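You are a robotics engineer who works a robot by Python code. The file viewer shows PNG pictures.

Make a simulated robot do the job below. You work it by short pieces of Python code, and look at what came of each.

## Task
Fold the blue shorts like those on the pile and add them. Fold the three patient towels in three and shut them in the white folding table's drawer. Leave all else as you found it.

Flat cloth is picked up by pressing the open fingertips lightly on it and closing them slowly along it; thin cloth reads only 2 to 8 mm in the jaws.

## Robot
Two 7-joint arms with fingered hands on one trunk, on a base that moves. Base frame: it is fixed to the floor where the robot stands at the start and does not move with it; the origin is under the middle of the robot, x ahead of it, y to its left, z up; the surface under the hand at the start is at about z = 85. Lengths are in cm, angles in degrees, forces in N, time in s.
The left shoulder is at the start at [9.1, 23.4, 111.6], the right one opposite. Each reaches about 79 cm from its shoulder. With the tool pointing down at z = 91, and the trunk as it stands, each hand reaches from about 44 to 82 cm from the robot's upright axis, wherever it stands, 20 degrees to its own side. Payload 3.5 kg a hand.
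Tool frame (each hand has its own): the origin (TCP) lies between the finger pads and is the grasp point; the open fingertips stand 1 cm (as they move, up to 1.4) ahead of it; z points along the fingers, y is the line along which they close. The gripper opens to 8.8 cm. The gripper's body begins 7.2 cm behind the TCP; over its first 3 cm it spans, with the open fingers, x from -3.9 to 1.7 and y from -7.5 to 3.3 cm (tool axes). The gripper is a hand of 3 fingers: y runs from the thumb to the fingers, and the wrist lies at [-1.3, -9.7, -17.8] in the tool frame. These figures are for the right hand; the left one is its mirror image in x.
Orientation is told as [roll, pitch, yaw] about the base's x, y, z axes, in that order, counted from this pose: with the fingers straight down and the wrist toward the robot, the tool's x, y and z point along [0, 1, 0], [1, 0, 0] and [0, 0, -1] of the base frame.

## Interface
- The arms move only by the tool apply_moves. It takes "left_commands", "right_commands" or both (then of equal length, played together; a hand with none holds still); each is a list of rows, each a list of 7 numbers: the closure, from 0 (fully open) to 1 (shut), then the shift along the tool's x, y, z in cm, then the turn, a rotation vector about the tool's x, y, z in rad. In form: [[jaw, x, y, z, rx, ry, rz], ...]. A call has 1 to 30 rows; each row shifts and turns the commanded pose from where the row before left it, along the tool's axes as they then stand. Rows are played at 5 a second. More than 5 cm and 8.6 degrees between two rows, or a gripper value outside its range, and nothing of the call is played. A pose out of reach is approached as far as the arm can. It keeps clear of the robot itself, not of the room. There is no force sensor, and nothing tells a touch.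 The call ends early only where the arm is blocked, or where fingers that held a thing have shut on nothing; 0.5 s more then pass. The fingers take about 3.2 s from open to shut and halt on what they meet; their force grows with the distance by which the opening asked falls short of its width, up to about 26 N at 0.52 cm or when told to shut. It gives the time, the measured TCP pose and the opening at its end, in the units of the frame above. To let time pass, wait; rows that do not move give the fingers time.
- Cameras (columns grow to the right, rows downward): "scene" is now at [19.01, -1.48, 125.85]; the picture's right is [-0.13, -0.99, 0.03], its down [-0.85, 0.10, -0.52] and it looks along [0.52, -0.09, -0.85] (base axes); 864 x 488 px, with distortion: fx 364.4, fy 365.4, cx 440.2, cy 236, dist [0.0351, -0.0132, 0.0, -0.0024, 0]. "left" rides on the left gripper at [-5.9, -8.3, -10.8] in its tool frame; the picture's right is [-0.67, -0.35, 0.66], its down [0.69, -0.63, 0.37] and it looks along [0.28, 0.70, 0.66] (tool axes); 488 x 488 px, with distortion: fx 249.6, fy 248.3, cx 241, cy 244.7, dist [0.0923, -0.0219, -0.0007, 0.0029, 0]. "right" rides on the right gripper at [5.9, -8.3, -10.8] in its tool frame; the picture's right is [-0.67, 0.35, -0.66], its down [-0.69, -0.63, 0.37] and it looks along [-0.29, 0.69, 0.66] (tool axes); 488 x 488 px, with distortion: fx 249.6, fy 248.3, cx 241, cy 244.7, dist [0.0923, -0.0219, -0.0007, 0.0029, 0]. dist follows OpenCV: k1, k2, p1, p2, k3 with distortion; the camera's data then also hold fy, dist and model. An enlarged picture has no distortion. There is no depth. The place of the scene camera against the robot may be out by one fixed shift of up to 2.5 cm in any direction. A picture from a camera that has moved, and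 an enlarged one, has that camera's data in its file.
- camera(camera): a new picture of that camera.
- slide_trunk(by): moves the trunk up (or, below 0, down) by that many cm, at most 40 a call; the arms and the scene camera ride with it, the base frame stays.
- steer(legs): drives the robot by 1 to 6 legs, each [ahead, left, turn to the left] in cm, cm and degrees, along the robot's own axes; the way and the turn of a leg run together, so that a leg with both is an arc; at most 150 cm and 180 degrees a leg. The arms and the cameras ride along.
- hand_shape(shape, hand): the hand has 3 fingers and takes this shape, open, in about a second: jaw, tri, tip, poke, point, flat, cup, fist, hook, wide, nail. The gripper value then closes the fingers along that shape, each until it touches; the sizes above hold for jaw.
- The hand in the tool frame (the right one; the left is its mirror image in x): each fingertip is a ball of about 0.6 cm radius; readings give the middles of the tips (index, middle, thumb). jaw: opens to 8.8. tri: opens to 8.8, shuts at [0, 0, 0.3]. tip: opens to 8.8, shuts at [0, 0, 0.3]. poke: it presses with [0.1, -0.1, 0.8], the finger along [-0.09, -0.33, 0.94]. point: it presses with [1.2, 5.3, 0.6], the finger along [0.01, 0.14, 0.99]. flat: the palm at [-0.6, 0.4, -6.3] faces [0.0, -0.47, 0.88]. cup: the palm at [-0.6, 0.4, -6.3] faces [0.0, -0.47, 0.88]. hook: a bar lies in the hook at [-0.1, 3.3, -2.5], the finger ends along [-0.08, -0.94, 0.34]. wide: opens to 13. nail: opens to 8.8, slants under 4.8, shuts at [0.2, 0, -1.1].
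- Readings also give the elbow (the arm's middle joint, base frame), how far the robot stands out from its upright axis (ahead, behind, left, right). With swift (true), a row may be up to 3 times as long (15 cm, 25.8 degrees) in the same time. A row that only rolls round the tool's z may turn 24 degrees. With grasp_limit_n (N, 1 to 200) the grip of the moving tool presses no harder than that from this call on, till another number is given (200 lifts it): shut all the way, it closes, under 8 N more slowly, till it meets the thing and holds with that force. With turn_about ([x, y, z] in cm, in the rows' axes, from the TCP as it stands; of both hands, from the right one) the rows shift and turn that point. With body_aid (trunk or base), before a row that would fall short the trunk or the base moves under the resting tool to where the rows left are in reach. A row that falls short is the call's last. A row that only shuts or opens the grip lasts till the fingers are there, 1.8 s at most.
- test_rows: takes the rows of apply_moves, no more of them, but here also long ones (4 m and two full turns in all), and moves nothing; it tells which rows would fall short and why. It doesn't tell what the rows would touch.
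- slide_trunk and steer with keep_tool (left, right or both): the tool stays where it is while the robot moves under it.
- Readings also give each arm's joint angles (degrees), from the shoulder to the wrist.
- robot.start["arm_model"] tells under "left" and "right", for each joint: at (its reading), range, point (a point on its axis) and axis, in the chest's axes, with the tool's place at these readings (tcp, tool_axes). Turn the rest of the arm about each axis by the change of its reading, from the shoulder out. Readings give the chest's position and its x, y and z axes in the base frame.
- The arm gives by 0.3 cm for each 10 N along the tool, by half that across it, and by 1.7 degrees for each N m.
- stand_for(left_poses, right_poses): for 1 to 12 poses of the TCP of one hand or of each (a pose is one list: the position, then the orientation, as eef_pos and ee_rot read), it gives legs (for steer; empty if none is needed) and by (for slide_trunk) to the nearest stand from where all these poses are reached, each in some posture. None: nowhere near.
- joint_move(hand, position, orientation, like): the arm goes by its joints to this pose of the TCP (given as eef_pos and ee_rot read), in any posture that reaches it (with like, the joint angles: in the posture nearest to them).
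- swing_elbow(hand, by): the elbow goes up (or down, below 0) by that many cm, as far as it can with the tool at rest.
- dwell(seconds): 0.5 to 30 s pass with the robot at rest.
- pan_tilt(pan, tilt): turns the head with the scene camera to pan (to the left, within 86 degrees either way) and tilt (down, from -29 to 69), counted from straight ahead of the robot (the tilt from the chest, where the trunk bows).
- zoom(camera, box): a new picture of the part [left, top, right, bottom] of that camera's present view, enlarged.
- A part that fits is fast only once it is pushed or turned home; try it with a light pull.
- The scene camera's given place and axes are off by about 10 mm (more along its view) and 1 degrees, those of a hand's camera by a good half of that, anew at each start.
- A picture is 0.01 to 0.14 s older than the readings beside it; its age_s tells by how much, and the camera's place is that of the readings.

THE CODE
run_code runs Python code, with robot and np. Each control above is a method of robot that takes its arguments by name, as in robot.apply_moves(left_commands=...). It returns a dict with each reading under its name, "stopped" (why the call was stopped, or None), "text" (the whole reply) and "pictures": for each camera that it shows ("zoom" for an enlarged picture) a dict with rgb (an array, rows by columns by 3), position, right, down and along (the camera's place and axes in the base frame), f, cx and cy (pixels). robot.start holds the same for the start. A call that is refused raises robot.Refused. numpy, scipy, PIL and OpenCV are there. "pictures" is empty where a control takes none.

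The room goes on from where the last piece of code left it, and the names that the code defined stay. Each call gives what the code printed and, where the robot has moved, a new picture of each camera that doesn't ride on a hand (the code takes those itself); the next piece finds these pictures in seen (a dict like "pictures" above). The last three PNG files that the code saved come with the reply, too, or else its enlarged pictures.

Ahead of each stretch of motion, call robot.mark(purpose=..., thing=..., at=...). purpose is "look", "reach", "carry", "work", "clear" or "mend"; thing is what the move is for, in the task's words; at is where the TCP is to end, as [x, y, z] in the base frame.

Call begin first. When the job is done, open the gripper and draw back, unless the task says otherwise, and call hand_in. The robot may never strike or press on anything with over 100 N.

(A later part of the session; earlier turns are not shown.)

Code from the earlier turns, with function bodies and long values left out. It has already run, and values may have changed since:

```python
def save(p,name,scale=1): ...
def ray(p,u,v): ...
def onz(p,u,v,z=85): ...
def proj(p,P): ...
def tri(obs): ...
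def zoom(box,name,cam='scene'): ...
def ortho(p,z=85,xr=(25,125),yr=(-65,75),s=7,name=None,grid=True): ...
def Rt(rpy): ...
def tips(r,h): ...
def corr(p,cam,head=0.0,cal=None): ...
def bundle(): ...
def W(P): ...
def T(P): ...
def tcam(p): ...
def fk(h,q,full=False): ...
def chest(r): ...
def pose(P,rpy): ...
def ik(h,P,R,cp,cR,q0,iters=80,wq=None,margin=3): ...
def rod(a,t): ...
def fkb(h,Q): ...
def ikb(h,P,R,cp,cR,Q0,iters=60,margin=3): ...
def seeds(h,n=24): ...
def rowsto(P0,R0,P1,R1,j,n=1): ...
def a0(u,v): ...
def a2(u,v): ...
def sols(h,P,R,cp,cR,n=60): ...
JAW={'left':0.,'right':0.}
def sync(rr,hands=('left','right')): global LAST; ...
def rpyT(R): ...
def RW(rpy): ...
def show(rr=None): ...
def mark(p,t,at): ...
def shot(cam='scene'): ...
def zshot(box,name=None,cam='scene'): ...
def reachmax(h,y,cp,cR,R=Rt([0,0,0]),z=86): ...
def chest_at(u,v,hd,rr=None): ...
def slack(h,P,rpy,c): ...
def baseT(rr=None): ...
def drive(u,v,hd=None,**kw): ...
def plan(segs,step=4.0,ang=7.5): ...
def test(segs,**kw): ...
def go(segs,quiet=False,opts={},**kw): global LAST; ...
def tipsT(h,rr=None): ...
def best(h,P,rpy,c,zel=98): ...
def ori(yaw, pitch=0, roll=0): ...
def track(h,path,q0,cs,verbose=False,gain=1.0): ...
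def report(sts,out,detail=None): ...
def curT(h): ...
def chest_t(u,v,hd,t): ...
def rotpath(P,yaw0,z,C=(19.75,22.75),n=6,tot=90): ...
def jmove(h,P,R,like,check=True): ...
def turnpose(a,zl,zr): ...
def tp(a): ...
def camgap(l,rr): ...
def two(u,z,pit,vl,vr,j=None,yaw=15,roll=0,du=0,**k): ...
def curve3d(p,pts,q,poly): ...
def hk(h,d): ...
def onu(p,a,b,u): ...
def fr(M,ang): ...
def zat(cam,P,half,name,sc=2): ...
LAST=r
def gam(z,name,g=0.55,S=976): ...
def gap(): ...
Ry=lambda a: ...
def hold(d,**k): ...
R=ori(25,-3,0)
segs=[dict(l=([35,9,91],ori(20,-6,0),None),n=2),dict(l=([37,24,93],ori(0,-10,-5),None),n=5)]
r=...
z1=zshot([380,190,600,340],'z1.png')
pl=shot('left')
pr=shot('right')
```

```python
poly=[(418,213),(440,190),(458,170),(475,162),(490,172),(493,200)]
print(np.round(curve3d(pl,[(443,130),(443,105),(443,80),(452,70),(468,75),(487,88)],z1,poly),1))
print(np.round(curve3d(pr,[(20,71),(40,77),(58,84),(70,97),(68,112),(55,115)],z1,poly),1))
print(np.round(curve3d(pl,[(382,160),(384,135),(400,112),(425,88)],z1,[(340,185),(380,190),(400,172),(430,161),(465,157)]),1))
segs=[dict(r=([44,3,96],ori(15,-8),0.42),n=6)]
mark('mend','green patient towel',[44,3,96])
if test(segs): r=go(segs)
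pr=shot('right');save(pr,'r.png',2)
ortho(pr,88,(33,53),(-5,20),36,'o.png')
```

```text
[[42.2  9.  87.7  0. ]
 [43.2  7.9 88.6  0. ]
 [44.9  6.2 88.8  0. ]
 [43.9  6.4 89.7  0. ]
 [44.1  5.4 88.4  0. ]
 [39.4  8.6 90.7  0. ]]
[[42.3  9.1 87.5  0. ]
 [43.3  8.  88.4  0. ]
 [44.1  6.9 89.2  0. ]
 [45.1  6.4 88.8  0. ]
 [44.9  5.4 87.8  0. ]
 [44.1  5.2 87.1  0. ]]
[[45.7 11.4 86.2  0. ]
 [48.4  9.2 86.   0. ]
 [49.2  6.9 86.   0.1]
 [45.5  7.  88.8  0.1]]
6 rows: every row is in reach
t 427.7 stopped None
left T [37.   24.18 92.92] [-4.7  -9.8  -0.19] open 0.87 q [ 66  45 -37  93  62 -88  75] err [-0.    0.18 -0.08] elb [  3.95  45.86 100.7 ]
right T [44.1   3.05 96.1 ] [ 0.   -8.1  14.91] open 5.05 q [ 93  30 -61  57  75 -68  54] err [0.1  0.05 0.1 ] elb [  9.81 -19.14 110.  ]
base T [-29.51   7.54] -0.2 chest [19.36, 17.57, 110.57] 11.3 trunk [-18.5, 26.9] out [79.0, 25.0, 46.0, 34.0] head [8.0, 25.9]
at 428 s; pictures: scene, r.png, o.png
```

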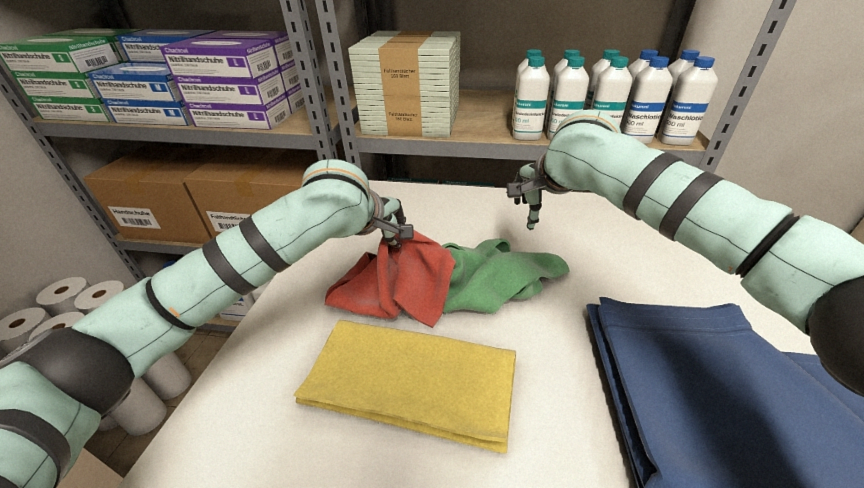

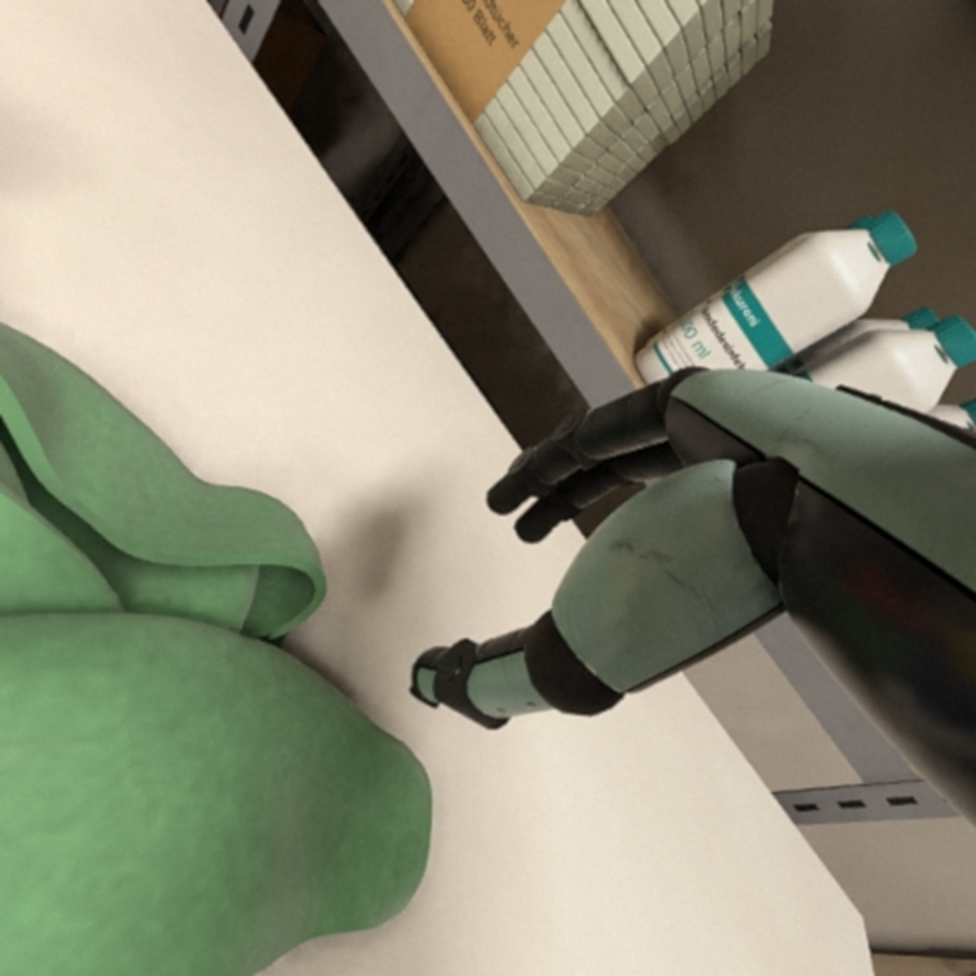

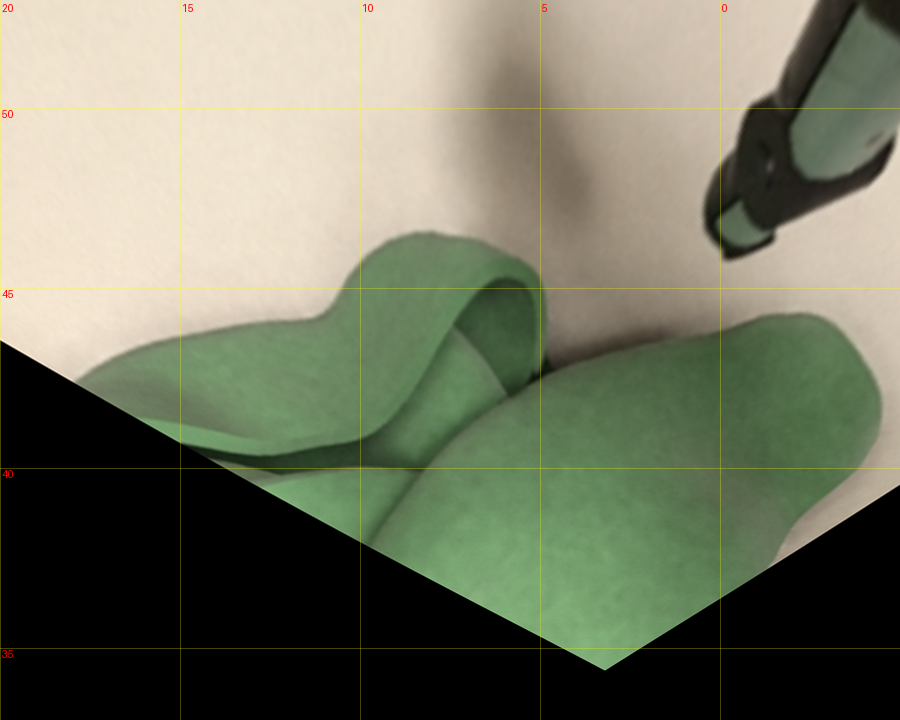

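```python
mark('mend','green patient towel',[44.7,7.7,88])
R=ori(25,-15,0)
segs=[dict(r=([44.3,7.3,91.5],R,0.5),n=2),dict(r=([44.6,7.6,88.0],R,0.5),n=3),dict(r=([44.7,7.7,87.7],R,1.0),n=10),dict(r=(None,None,1.0),n=2)]
if test(segs):
    r=go(segs,opts=dict(grasp_limit_n=16))
    if r['stopped'] and r['right_opening']>1.8:
        JAW['right']=1-r['right_opening']/8.8
        r=go([dict(r=([44.7,7.7,87.7],R,1.0),n=6),dict(r=(None,None,1.0),n=2)],opts=dict(grasp_limit_n=16))
print(LAST['right_fingertips'])
segs=[dict(l=([37,25,95],ori(-5,-12,-8),None),r=([42,5.5,94],ori(22,-15,4),None),n=3)]
if not r['stopped'] and r['right_opening']>0.2 and test(segs): r=go(segs,opts=dict(grasp_limit_n=16))
ps=shot('scene');z1=zshot([380,180,560,310],'z1.png')
pr=shot('right');save(pr,'r.png',2)
```

```text
17 rows: every row is in reach
t 432.7 stopped None
left T [37.   24.23 92.9 ] [-4.8  -9.8  -0.09] open 0.87 q [ 66  45 -37  93  62 -88  75] err [ 0.    0.23 -0.1 ] elb [  3.95  45.86 100.7 ]
right T [44.83  7.56 87.84] [ -0.1  -15.    24.61] open 0.78 q [ 86  23 -62  50  63 -46  41] err [ 0.13 -0.14  0.14] elb [  9.28 -16.69 104.7 ]
base T [-29.51   7.54] -0.2 chest [19.38, 17.61, 110.57] 11.3 trunk [-18.5, 26.9] out [78.0, 25.0, 46.0, 32.0] head [8.0, 25.9]
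[[0.52, 0.89, 0.35], [-0.87, 0.92, 0.34], [0.22, -0.45, 0.07]]
3 rows: every row is in reach
t 433.9 stopped None
left T [37.06 25.16 94.88] [ -8.1  -11.7   -4.99] open 0.81 q [ 64  48 -34  93  66 -81  66] err [ 0.06  0.16 -0.12] elb [  3.11  47.59 101.2 ]
right T [42.09  5.36 94.12] [  3.7  -14.9   22.21] open 0.74 q [ 86  34 -60  68  68 -56  52] err [ 0.09 -0.14  0.12] elb [  9.07 -22.19 107.1 ]
base T [-29.51   7.54] -0.2 chest [19.37, 17.6, 110.6] 11.2 trunk [-18.5, 26.9] out [75.0, 25.0, 48.0, 37.0] head [8.0, 25.9]
at 434 s; pictures: scene, z1.png, r.png
```

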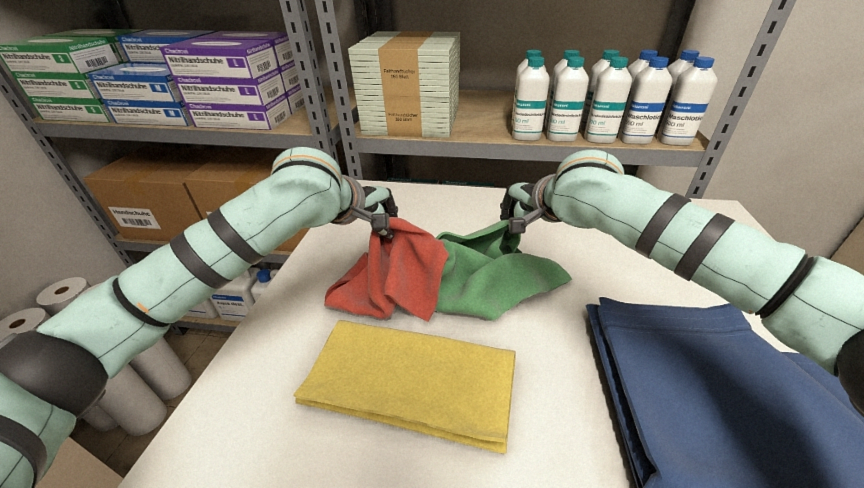

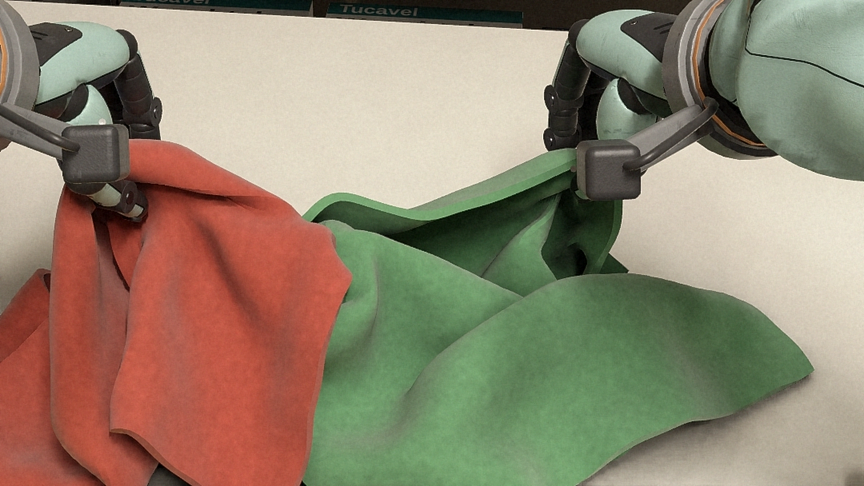

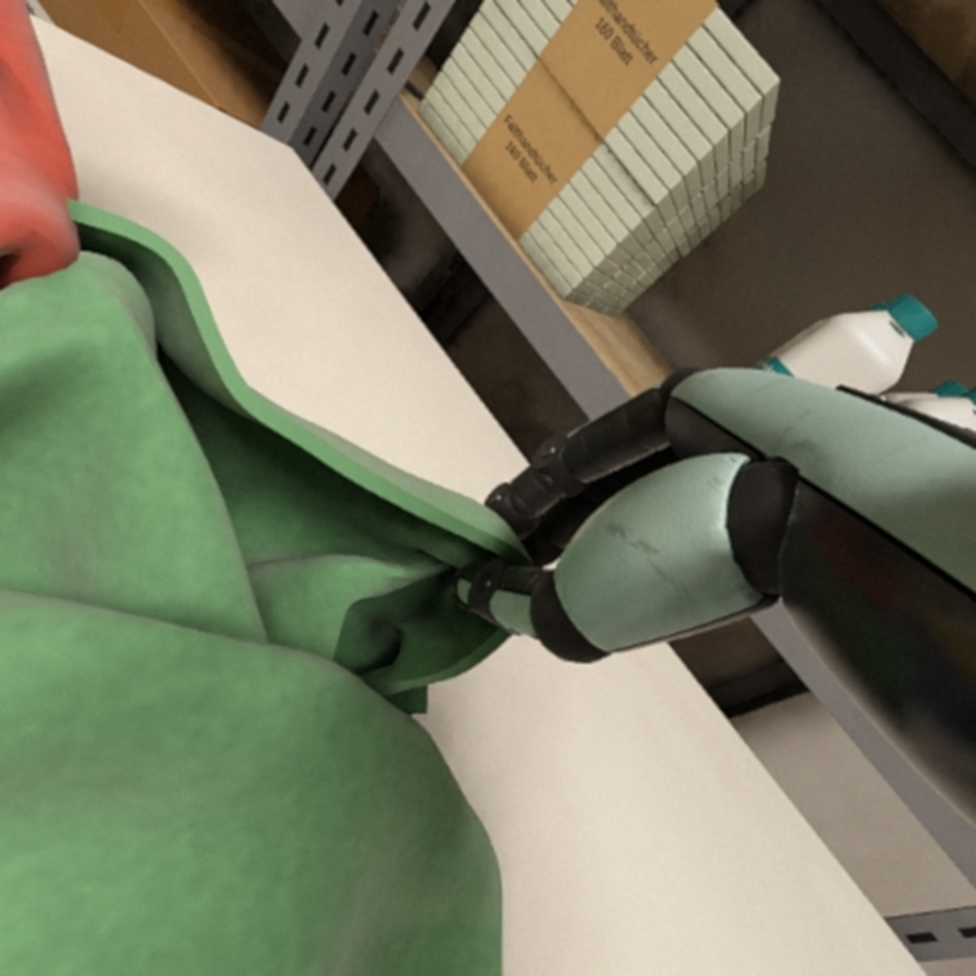

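```python
mark('mend','link of the red and green towels',[41,2,94])
RL=ori(-5,-12,-3);RR=ori(10,-12,0)
def hold(d,**k): return dict(l=([38.5,15.3+.5*d,94.5],RL,None),r=([40.5,15.3-.5*d,94.5],RR,None),**k)
d=20.5
r=go([hold(d,n=2)],quiet=True,opts=dict(grasp_limit_n=18));print(gap())
for k in range(9):
    d+=1.0
    r=go([hold(d,n=2)],quiet=True,opts=dict(grasp_limit_n=18));g=gap();print(d,g,LAST['left_fingertips'][2],LAST['right_fingertips'][2])
    if g[1]>0.75 or r['stopped'] or min(g[2:])<0.2: break
z1=zshot([390,190,520,280],'z1.png')
pr=shot('right');save(pr,'r.png',2)
```

```text
(20.87, -0.28, 0.71, 0.53)
21.5 (21.8, -0.21, 0.71, 0.43) [-0.26, -0.39, 0.02] [0.25, -0.54, 0.11]
22.5 (22.73, -0.14, 0.71, 0.43) [-0.26, -0.39, 0.02] [0.25, -0.54, 0.11]
23.5 (23.74, -0.15, 0.71, 0.43) [-0.26, -0.39, 0.02] [0.25, -0.54, 0.11]
24.5 (24.76, -0.17, 0.71, 0.47) [-0.26, -0.39, 0.02] [0.25, -0.54, 0.11]
25.5 (25.53, 0.04, 0.71, 0.47) [-0.26, -0.39, 0.02] [0.09, -0.58, 0.09]
26.5 (26.39, 0.18, 0.71, 0.43) [-0.43, -0.4, 0.13] [0.13, -0.48, 0.11]
27.5 (27.16, 0.41, 0.71, 0.4) [-0.43, -0.4, 0.13] [0.37, -0.45, 0.09]
28.5 (28.01, 0.56, 0.71, 0.37) [-0.55, -0.43, 0.14] [0.91, 0.02, 0.0]
29.5 (28.83, 0.74, 0.71, 0.31) [-0.69, -0.35, 0.06] [1.32, 0.28, -0.16]
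at 443 s; pictures: scene, z1.png, r.png
```

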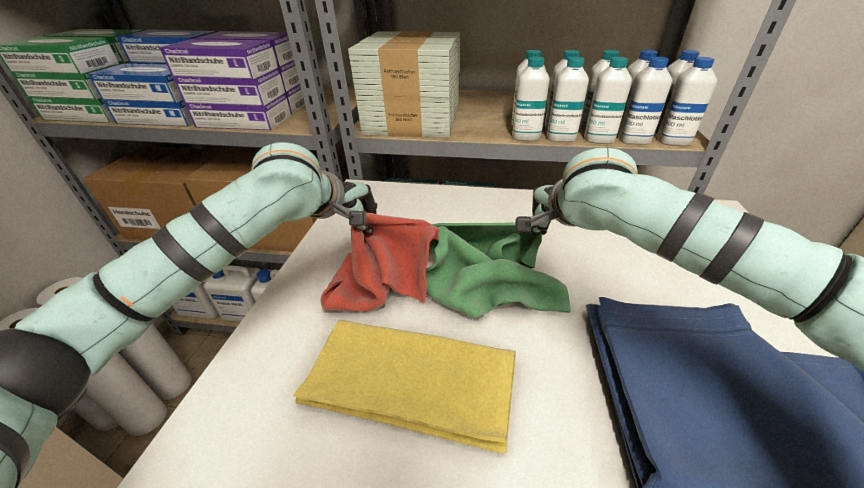

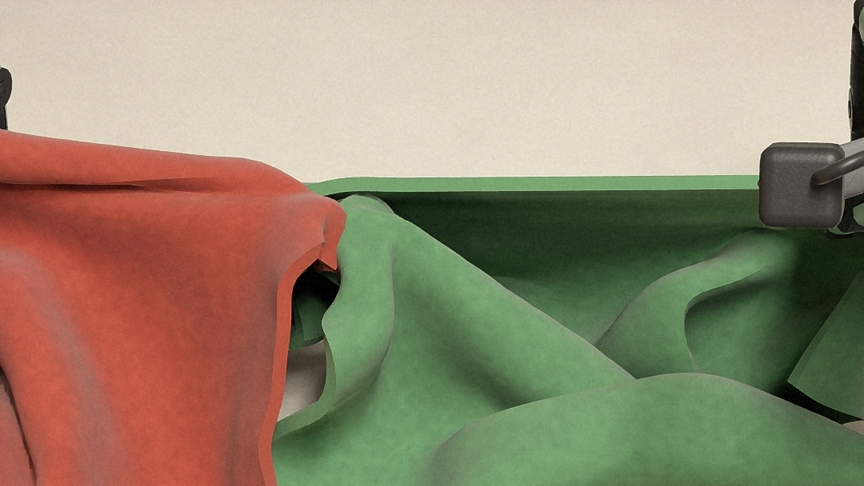

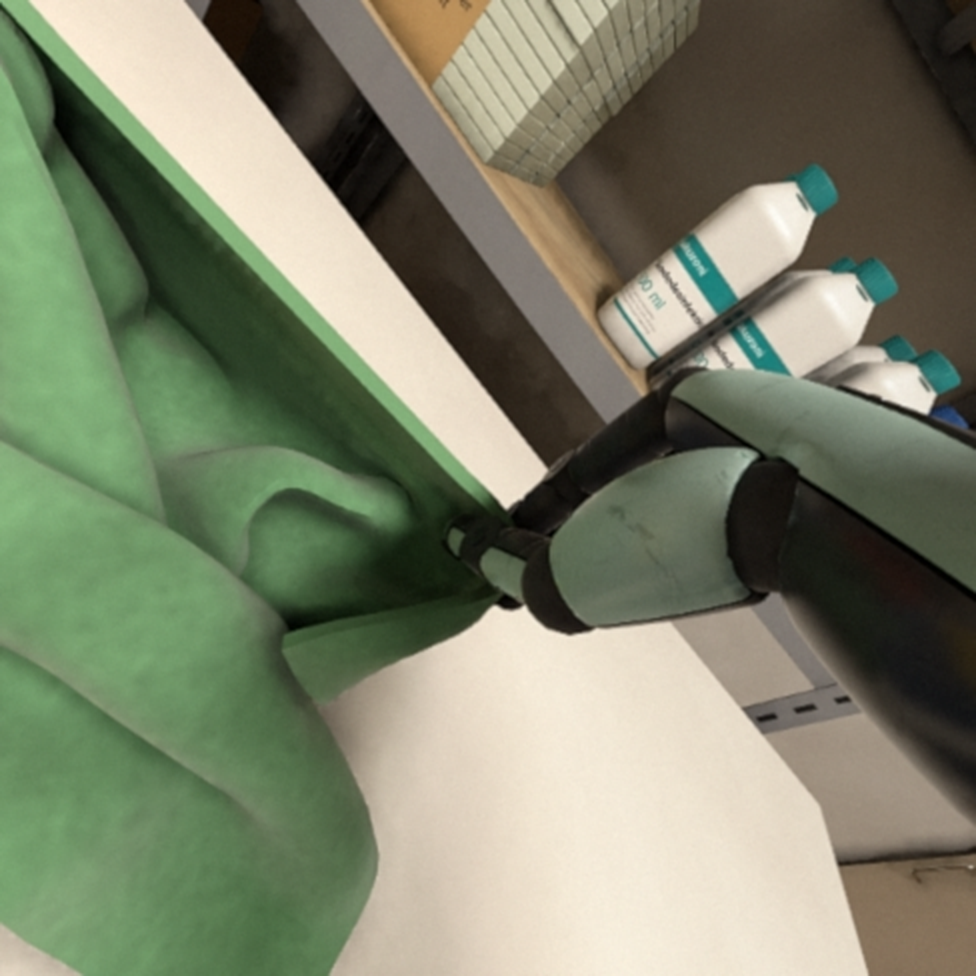

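```python
segs=[]
for k in range(3): segs+=[hold(25.5,n=1),hold(25.5,n=1),hold(30.3,n=1),hold(30.3,n=1)]
r=go(segs,opts=dict(grasp_limit_n=20));print(gap(),LAST['left_fingertips'],LAST['right_fingertips'])
z1=zshot([390,190,520,280],'z1.png')
```

```text
t 446.0 stopped None
left T [38.59 30.   94.47] [ -3.2  -11.8   -5.49] open 0.59 q [ 64  51 -33  89  67 -78  58] err [ 0.09 -0.45 -0.03] elb [  2.42  48.84 101.9 ]
right T [40.49  0.62 94.67] [  0.   -12.1   10.51] open 0.25 q [ 86  40 -61  78  65 -73  72] err [-0.01  0.47  0.17] elb [  8.49 -24.77 107.9 ]
base T [-29.51   7.54] -0.2 chest [19.4, 17.61, 110.53] 11.3 trunk [-18.5, 26.9] out [73.0, 25.0, 49.0, 39.0] head [8.0, 25.9]
(29.44, 0.93, 0.59, 0.25) [[-0.62, 1.07, 0.43], [0.78, 0.82, 0.2], [-0.81, -0.33, 0.12]] [[0.16, 0.47, 0.22], [-0.91, -0.11, -0.02], [1.5, 0.58, -0.28]]
at 446 s; pictures: scene, z1.png
```

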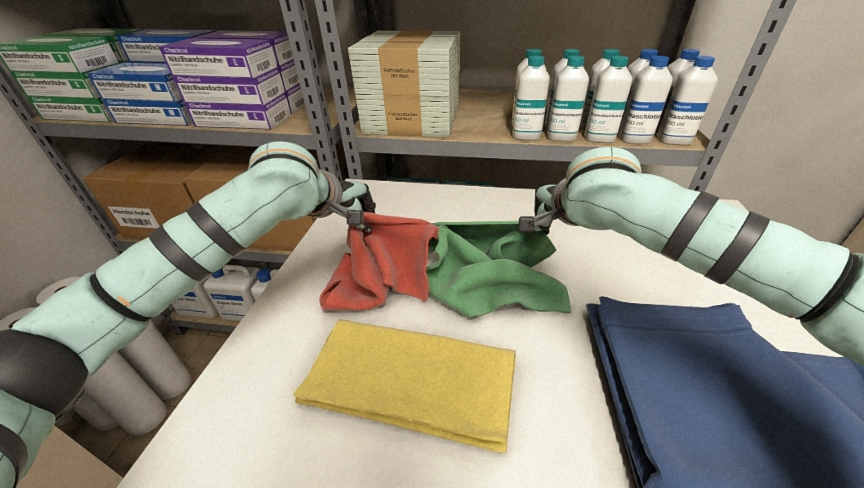

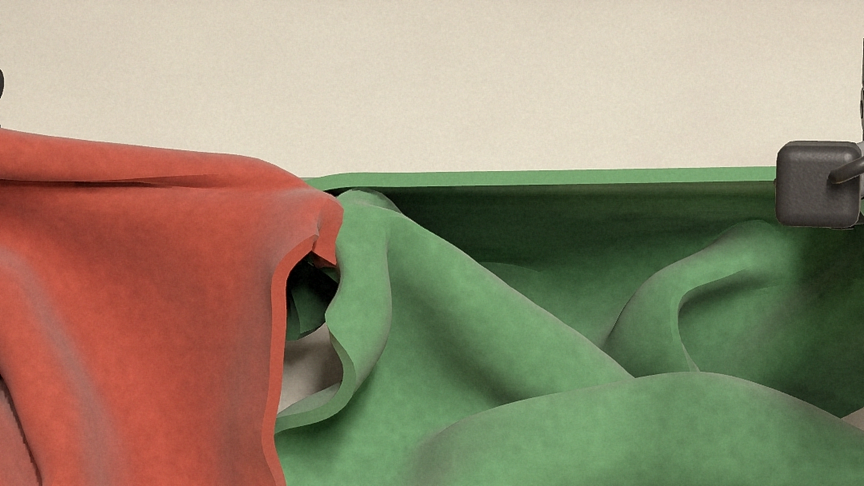

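```python
mark('mend','link of the red and green towels',[35,27,110])
segs=[hold(25,n=2),dict(l=([35,27,110],ori(-25,-25,-3),None),r=([37,5,110],ori(30,-25,0),None),n=5)]
if test(segs): r=go(segs,opts=dict(grasp_limit_n=14))
print(LAST['left_fingertips'],LAST['right_fingertips'])
ps=shot('scene');z1=zshot([310,100,610,310],'z1.png')
pr=shot('right');save(pr,'r.png',2)
z=zat('scene',[36,18,106],35,'z2.png',1);gam(z,'z2.png',.7,1100)
```

```text
7 rows: every row is in reach
t 448.2 stopped None
left T [ 35.18  27.11 110.  ] [ -3.1  -24.8  -25.19] open 0.47 q [ 70  59 -23  97  86 -75  40] err [0.18 0.11 0.  ] elb [  1.94  51.1  106.9 ]
right T [ 37.2    4.88 110.11] [ -0.2  -25.    29.81] open 0.06 q [ 93  46 -52  89  74 -66  56] err [ 0.2  -0.12  0.11] elb [  7.9  -26.94 113.2 ]
base T [-29.51   7.54] -0.2 chest [19.4, 17.61, 110.56] 11.3 trunk [-18.5, 26.9] out [69.0, 25.0, 52.0, 42.0] head [8.0, 25.9]
[[-0.63, 0.97, 0.39], [0.88, 0.8, 0.29], [-0.81, -0.29, 0.1]] [[0.36, 0.47, 0.31], [-0.85, 0.06, 0.01], [1.45, 0.51, -0.34]]
at 450 s; pictures: scene, z1.png, r.png, z2.png
```

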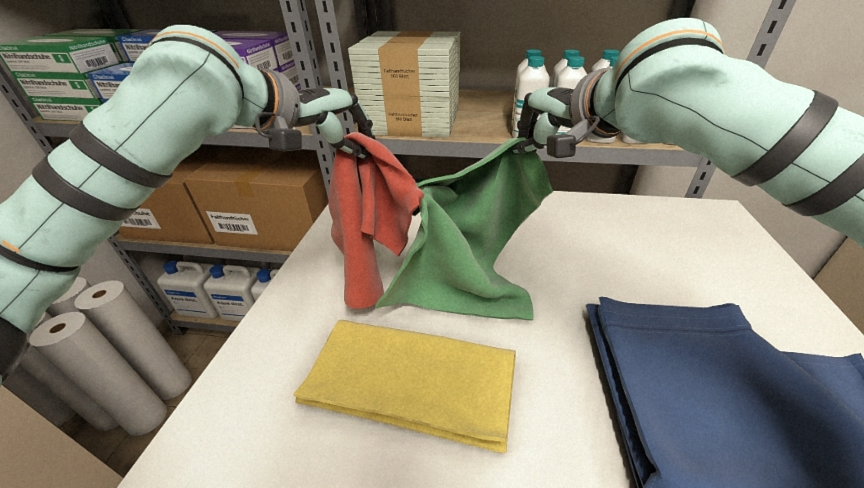

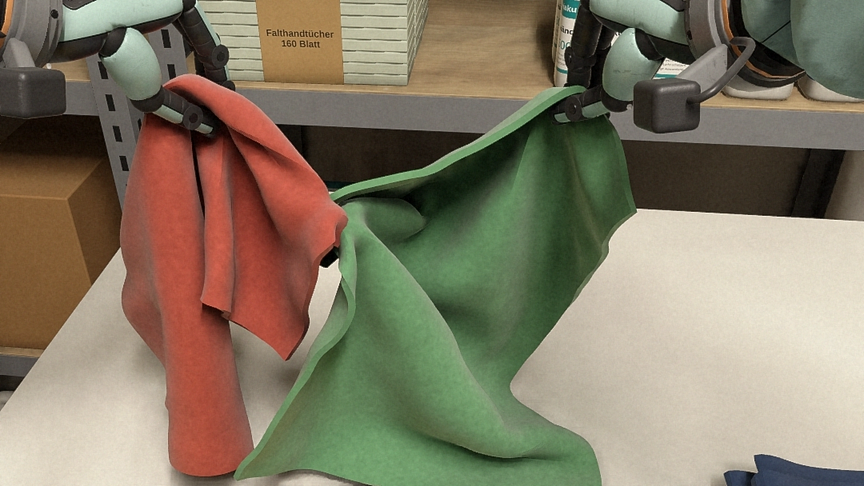

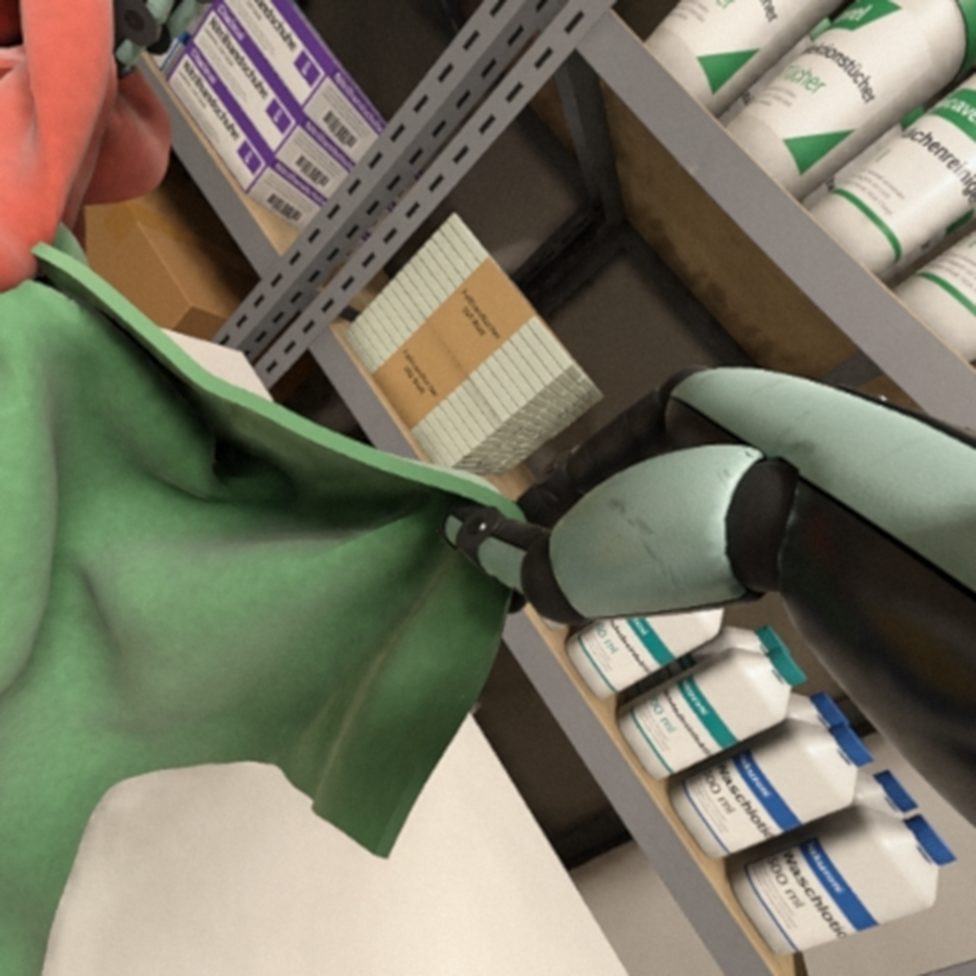

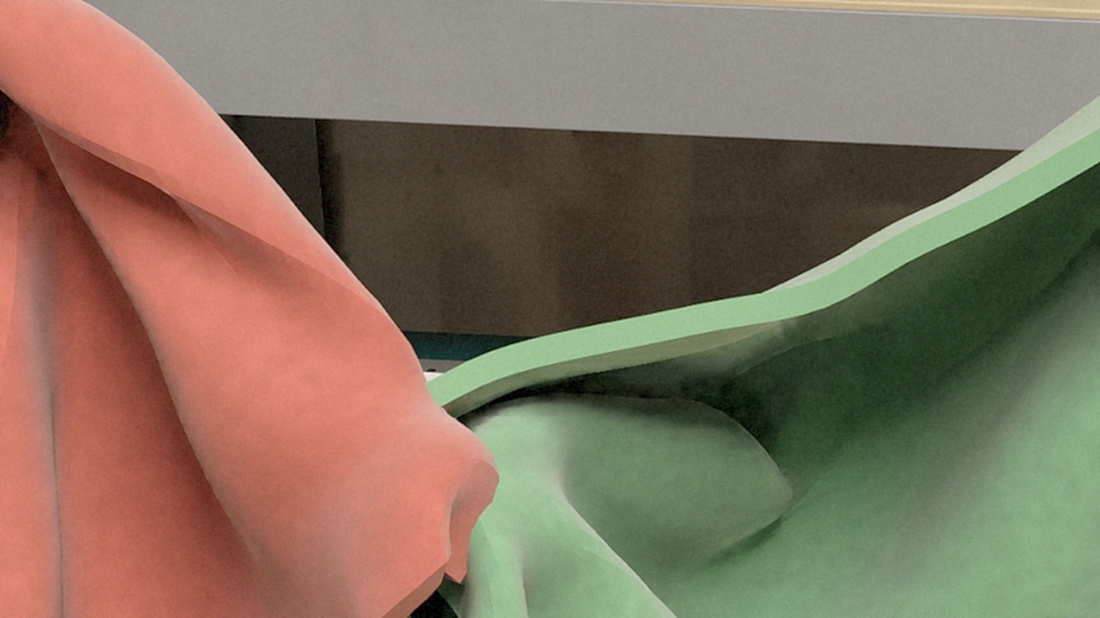

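```python
z=zshot([395,172,455,222],None,'scene');gam(z,'z2.png',.6,1100)
for uv in [(237,477),(600,487),(512,385)]: print(np.round(onz(z1,*uv,85.4),1))
print('D',tri([(z1,635,212),(pr,192,428)]))
print('q',tri([(z1,333,197),(pr,18,125)]))
print(np.round(onz(ps,533,319,85.4),1),np.round(onz(ps,377,306,85.4),1))
pl=shot('left');save(pl,'l.png',2)
ortho(ps,85.4,(20,60),(-10,40),20,'o.png')
```

```text
[29.2 26.6 85.4]
[31.5  1.4 85.4]
[41.3  7.7 85.4]
D (array([ 32.75,   1.73, 106.61]), [np.float64(0.4502703532651299), np.float64(0.45027035326512355)])
q (array([ 32.99,  19.21, 106.25]), [np.float64(0.020646194508730918), np.float64(0.020646194508726443)])
[29.8  1.4 85.4] [29.3 26.5 85.4]
at 452 s; pictures: z2.png, l.png, o.png
```

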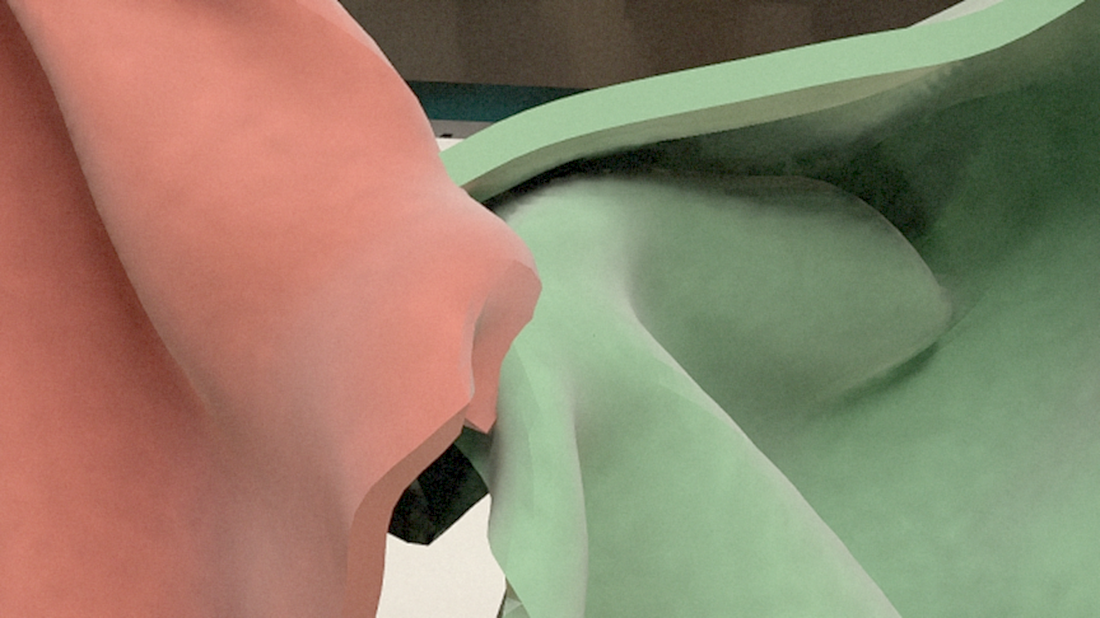

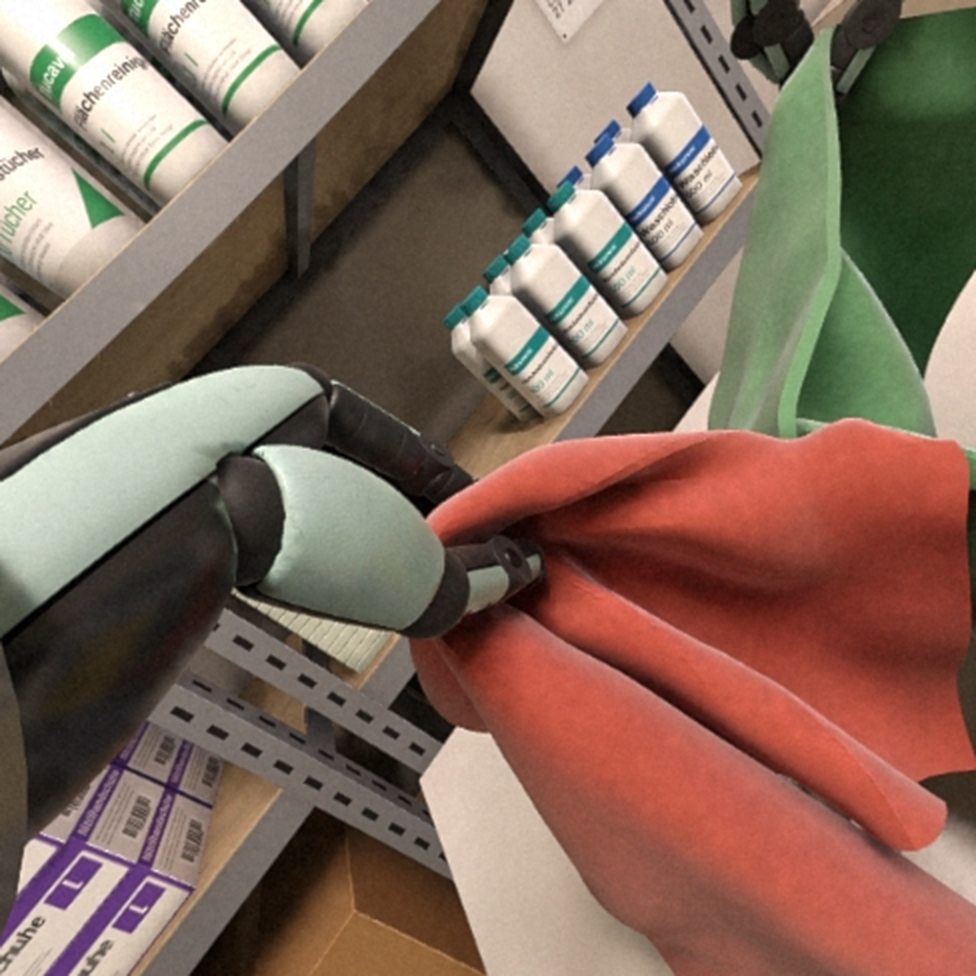

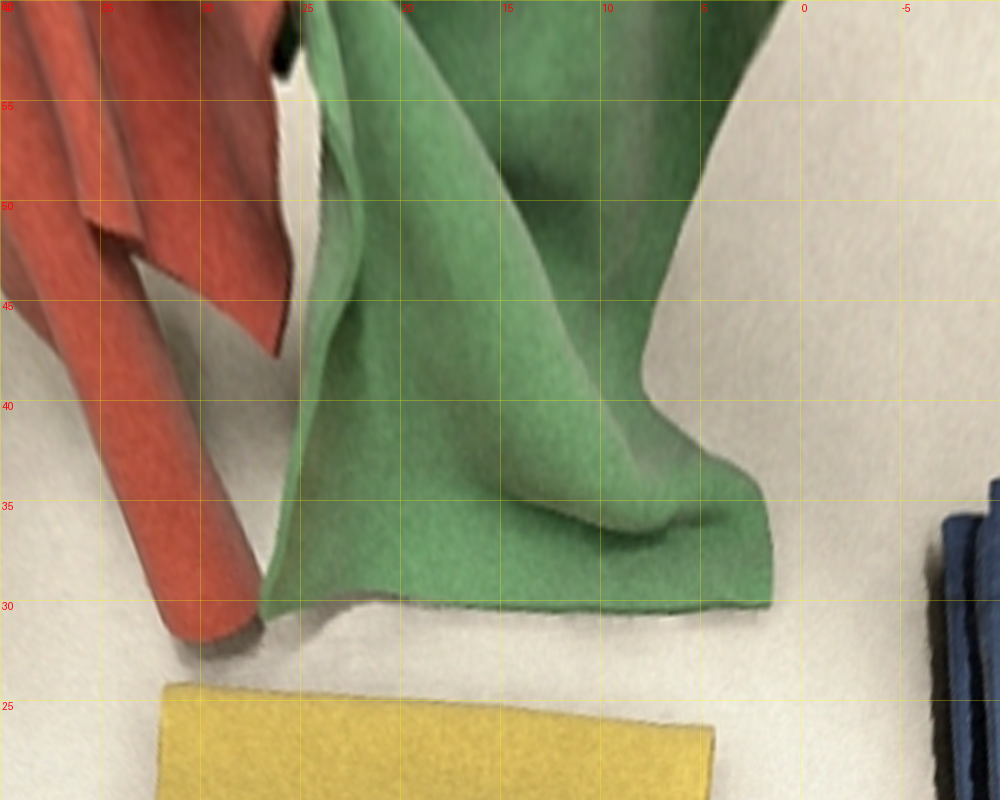

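```python
mark('mend','red and green patient towels',[47,34,90])
segs=[dict(l=([42,32,108],ori(-22,-27,-3),None),r=([43,9,108],ori(28,-27,0),None),n=3),
      dict(l=([48,34,99],ori(-15,-28,-3),None),r=([49,11,99],ori(25,-28,0),None),n=3),
      dict(l=([50,34,90],ori(-10,-28,-3),None),r=([51,11,89.5],ori(25,-28,0),None),n=3),
      dict(l=(None,None,0.55),r=(None,None,0.58),n=6),
      dict(l=([47,35,98],ori(-20,-20,0),0.5),r=([48,6,96],ori(25,-20,0),0.5),n=3)]
if test(segs): r=go(segs,opts=dict(grasp_limit_n=12))
ps=shot('scene');z1=zshot([300,185,580,345],'z1.png')
pl=shot('left');save(pl,'l.png',2)
pr=shot('right');save(pr,'r.png',2)
```

```text
18 rows: right hand would fall short: row 9 (row 9: the arm is stretched; short by 3.0 cm and 0.0 degrees; another posture of the arm reaches the last pose; with body_aid the robot looks for a place from which the rows are in reach)
at 452 s; pictures: scene, z1.png, l.png, r.png
```

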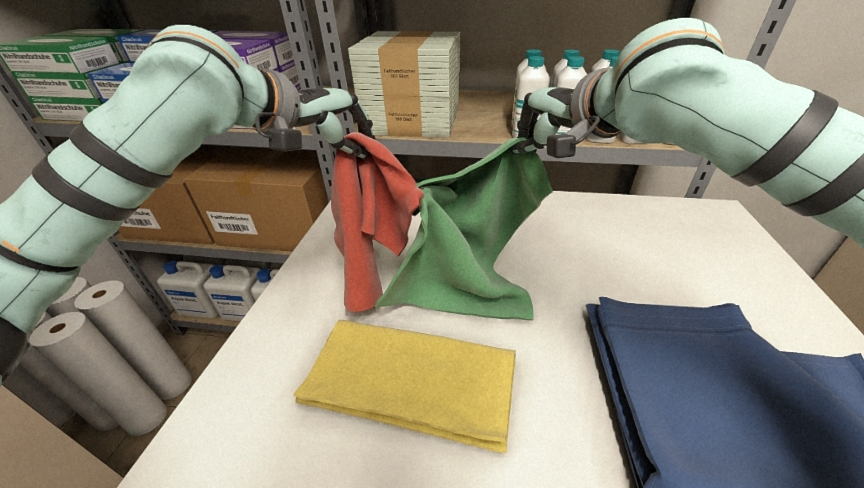

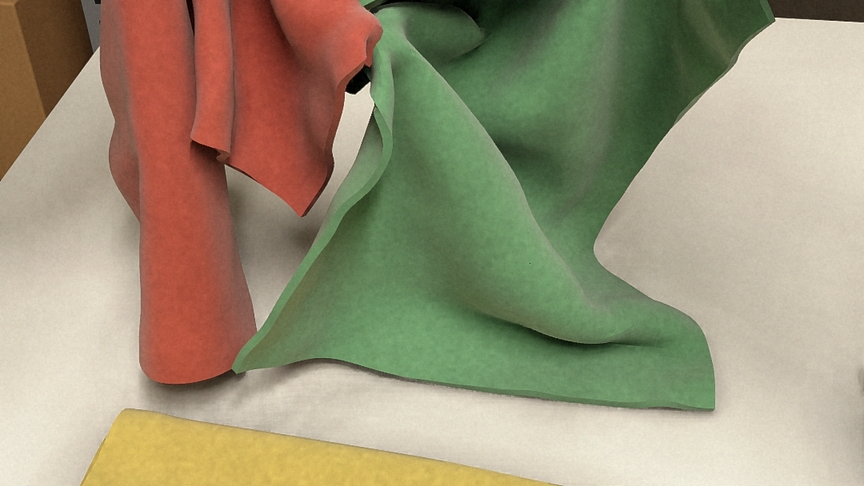

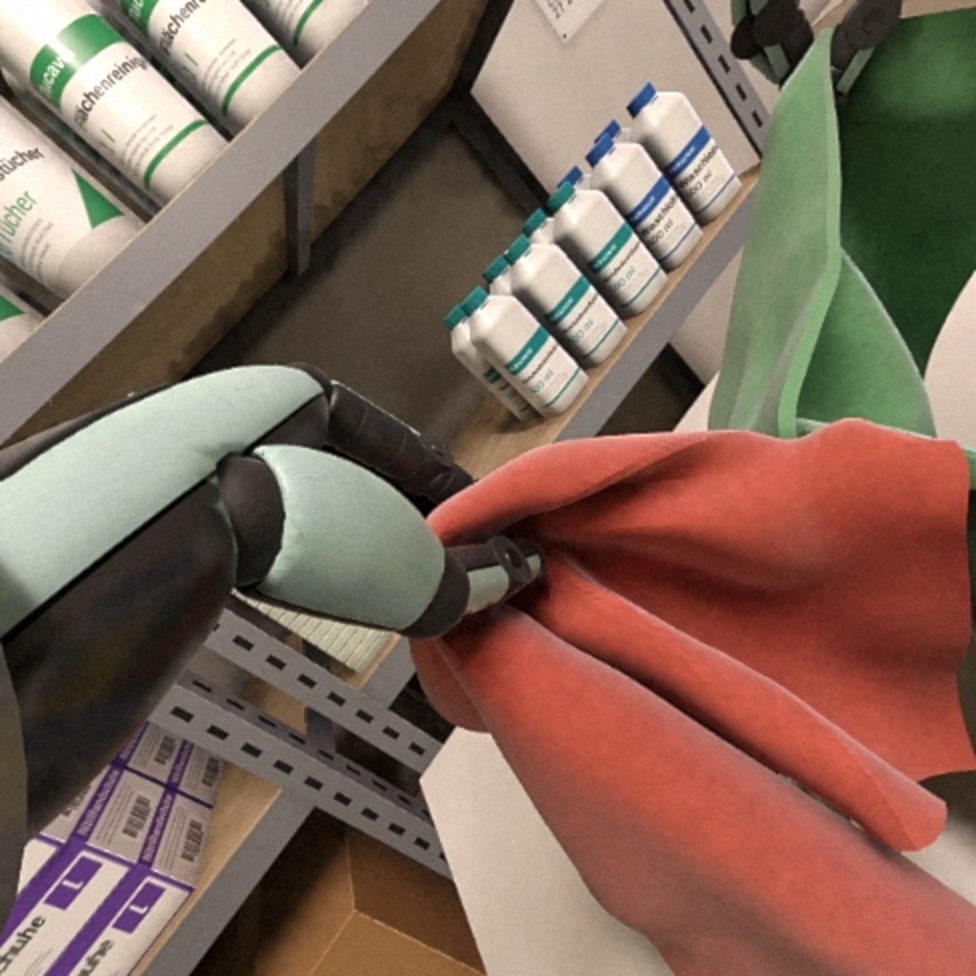

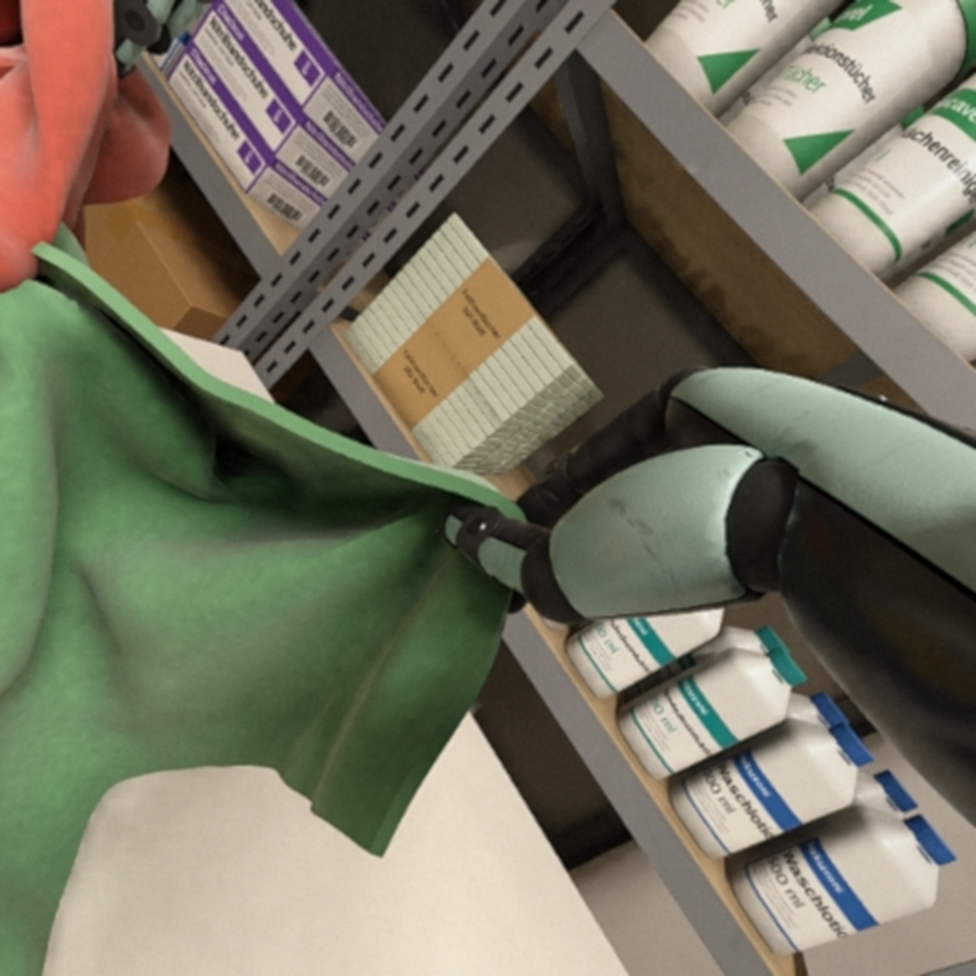

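```python
segs=[dict(l=([42,31,108],ori(-22,-27,-3),None),r=([42,8,108],ori(25,-28,0),None),n=3),
      dict(l=([48,32,99],ori(-15,-28,-3),None),r=([47,9,99.5],ori(20,-30,0),None),n=3),
      dict(l=([50.5,32,90],ori(-10,-28,-3),None),r=([48,8.5,91.5],ori(18,-30,0),None),n=3),
      dict(l=(None,None,0.55),n=6),
      dict(l=([47,34,98],ori(-20,-20,0),0.5),n=3)]
if test(segs): r=go(segs,opts=dict(grasp_limit_n=13))
ps=shot('scene');z1=zshot([300,185,580,345],'z1.png')
pl=shot('left');save(pl,'l.png',2)
pr=shot('right');save(pr,'r.png',2)
```

```text
18 rows: every row is in reach
t 457.4 stopped None
left T [47.13 34.19 98.06] [  0.   -19.8  -20.09] open 4.28 q [ 72  45 -25  58  78 -61  10] err [0.13 0.19 0.06] elb [  5.54  45.09 104.1 ]
right T [48.16  8.38 91.6 ] [ -0.2  -29.8   17.91] open 0.03 q [ 84  21 -58  51  34 -39  61] err [ 0.16 -0.12  0.1 ] elb [  9.02 -15.83 103.8 ]
base T [-29.51   7.54] -0.2 chest [19.38, 17.65, 110.61] 11.2 trunk [-18.5, 26.9] out [81.0, 25.0, 45.0, 31.0] head [8.0, 25.9]
at 457 s; pictures: scene, z1.png, l.png, r.png
```

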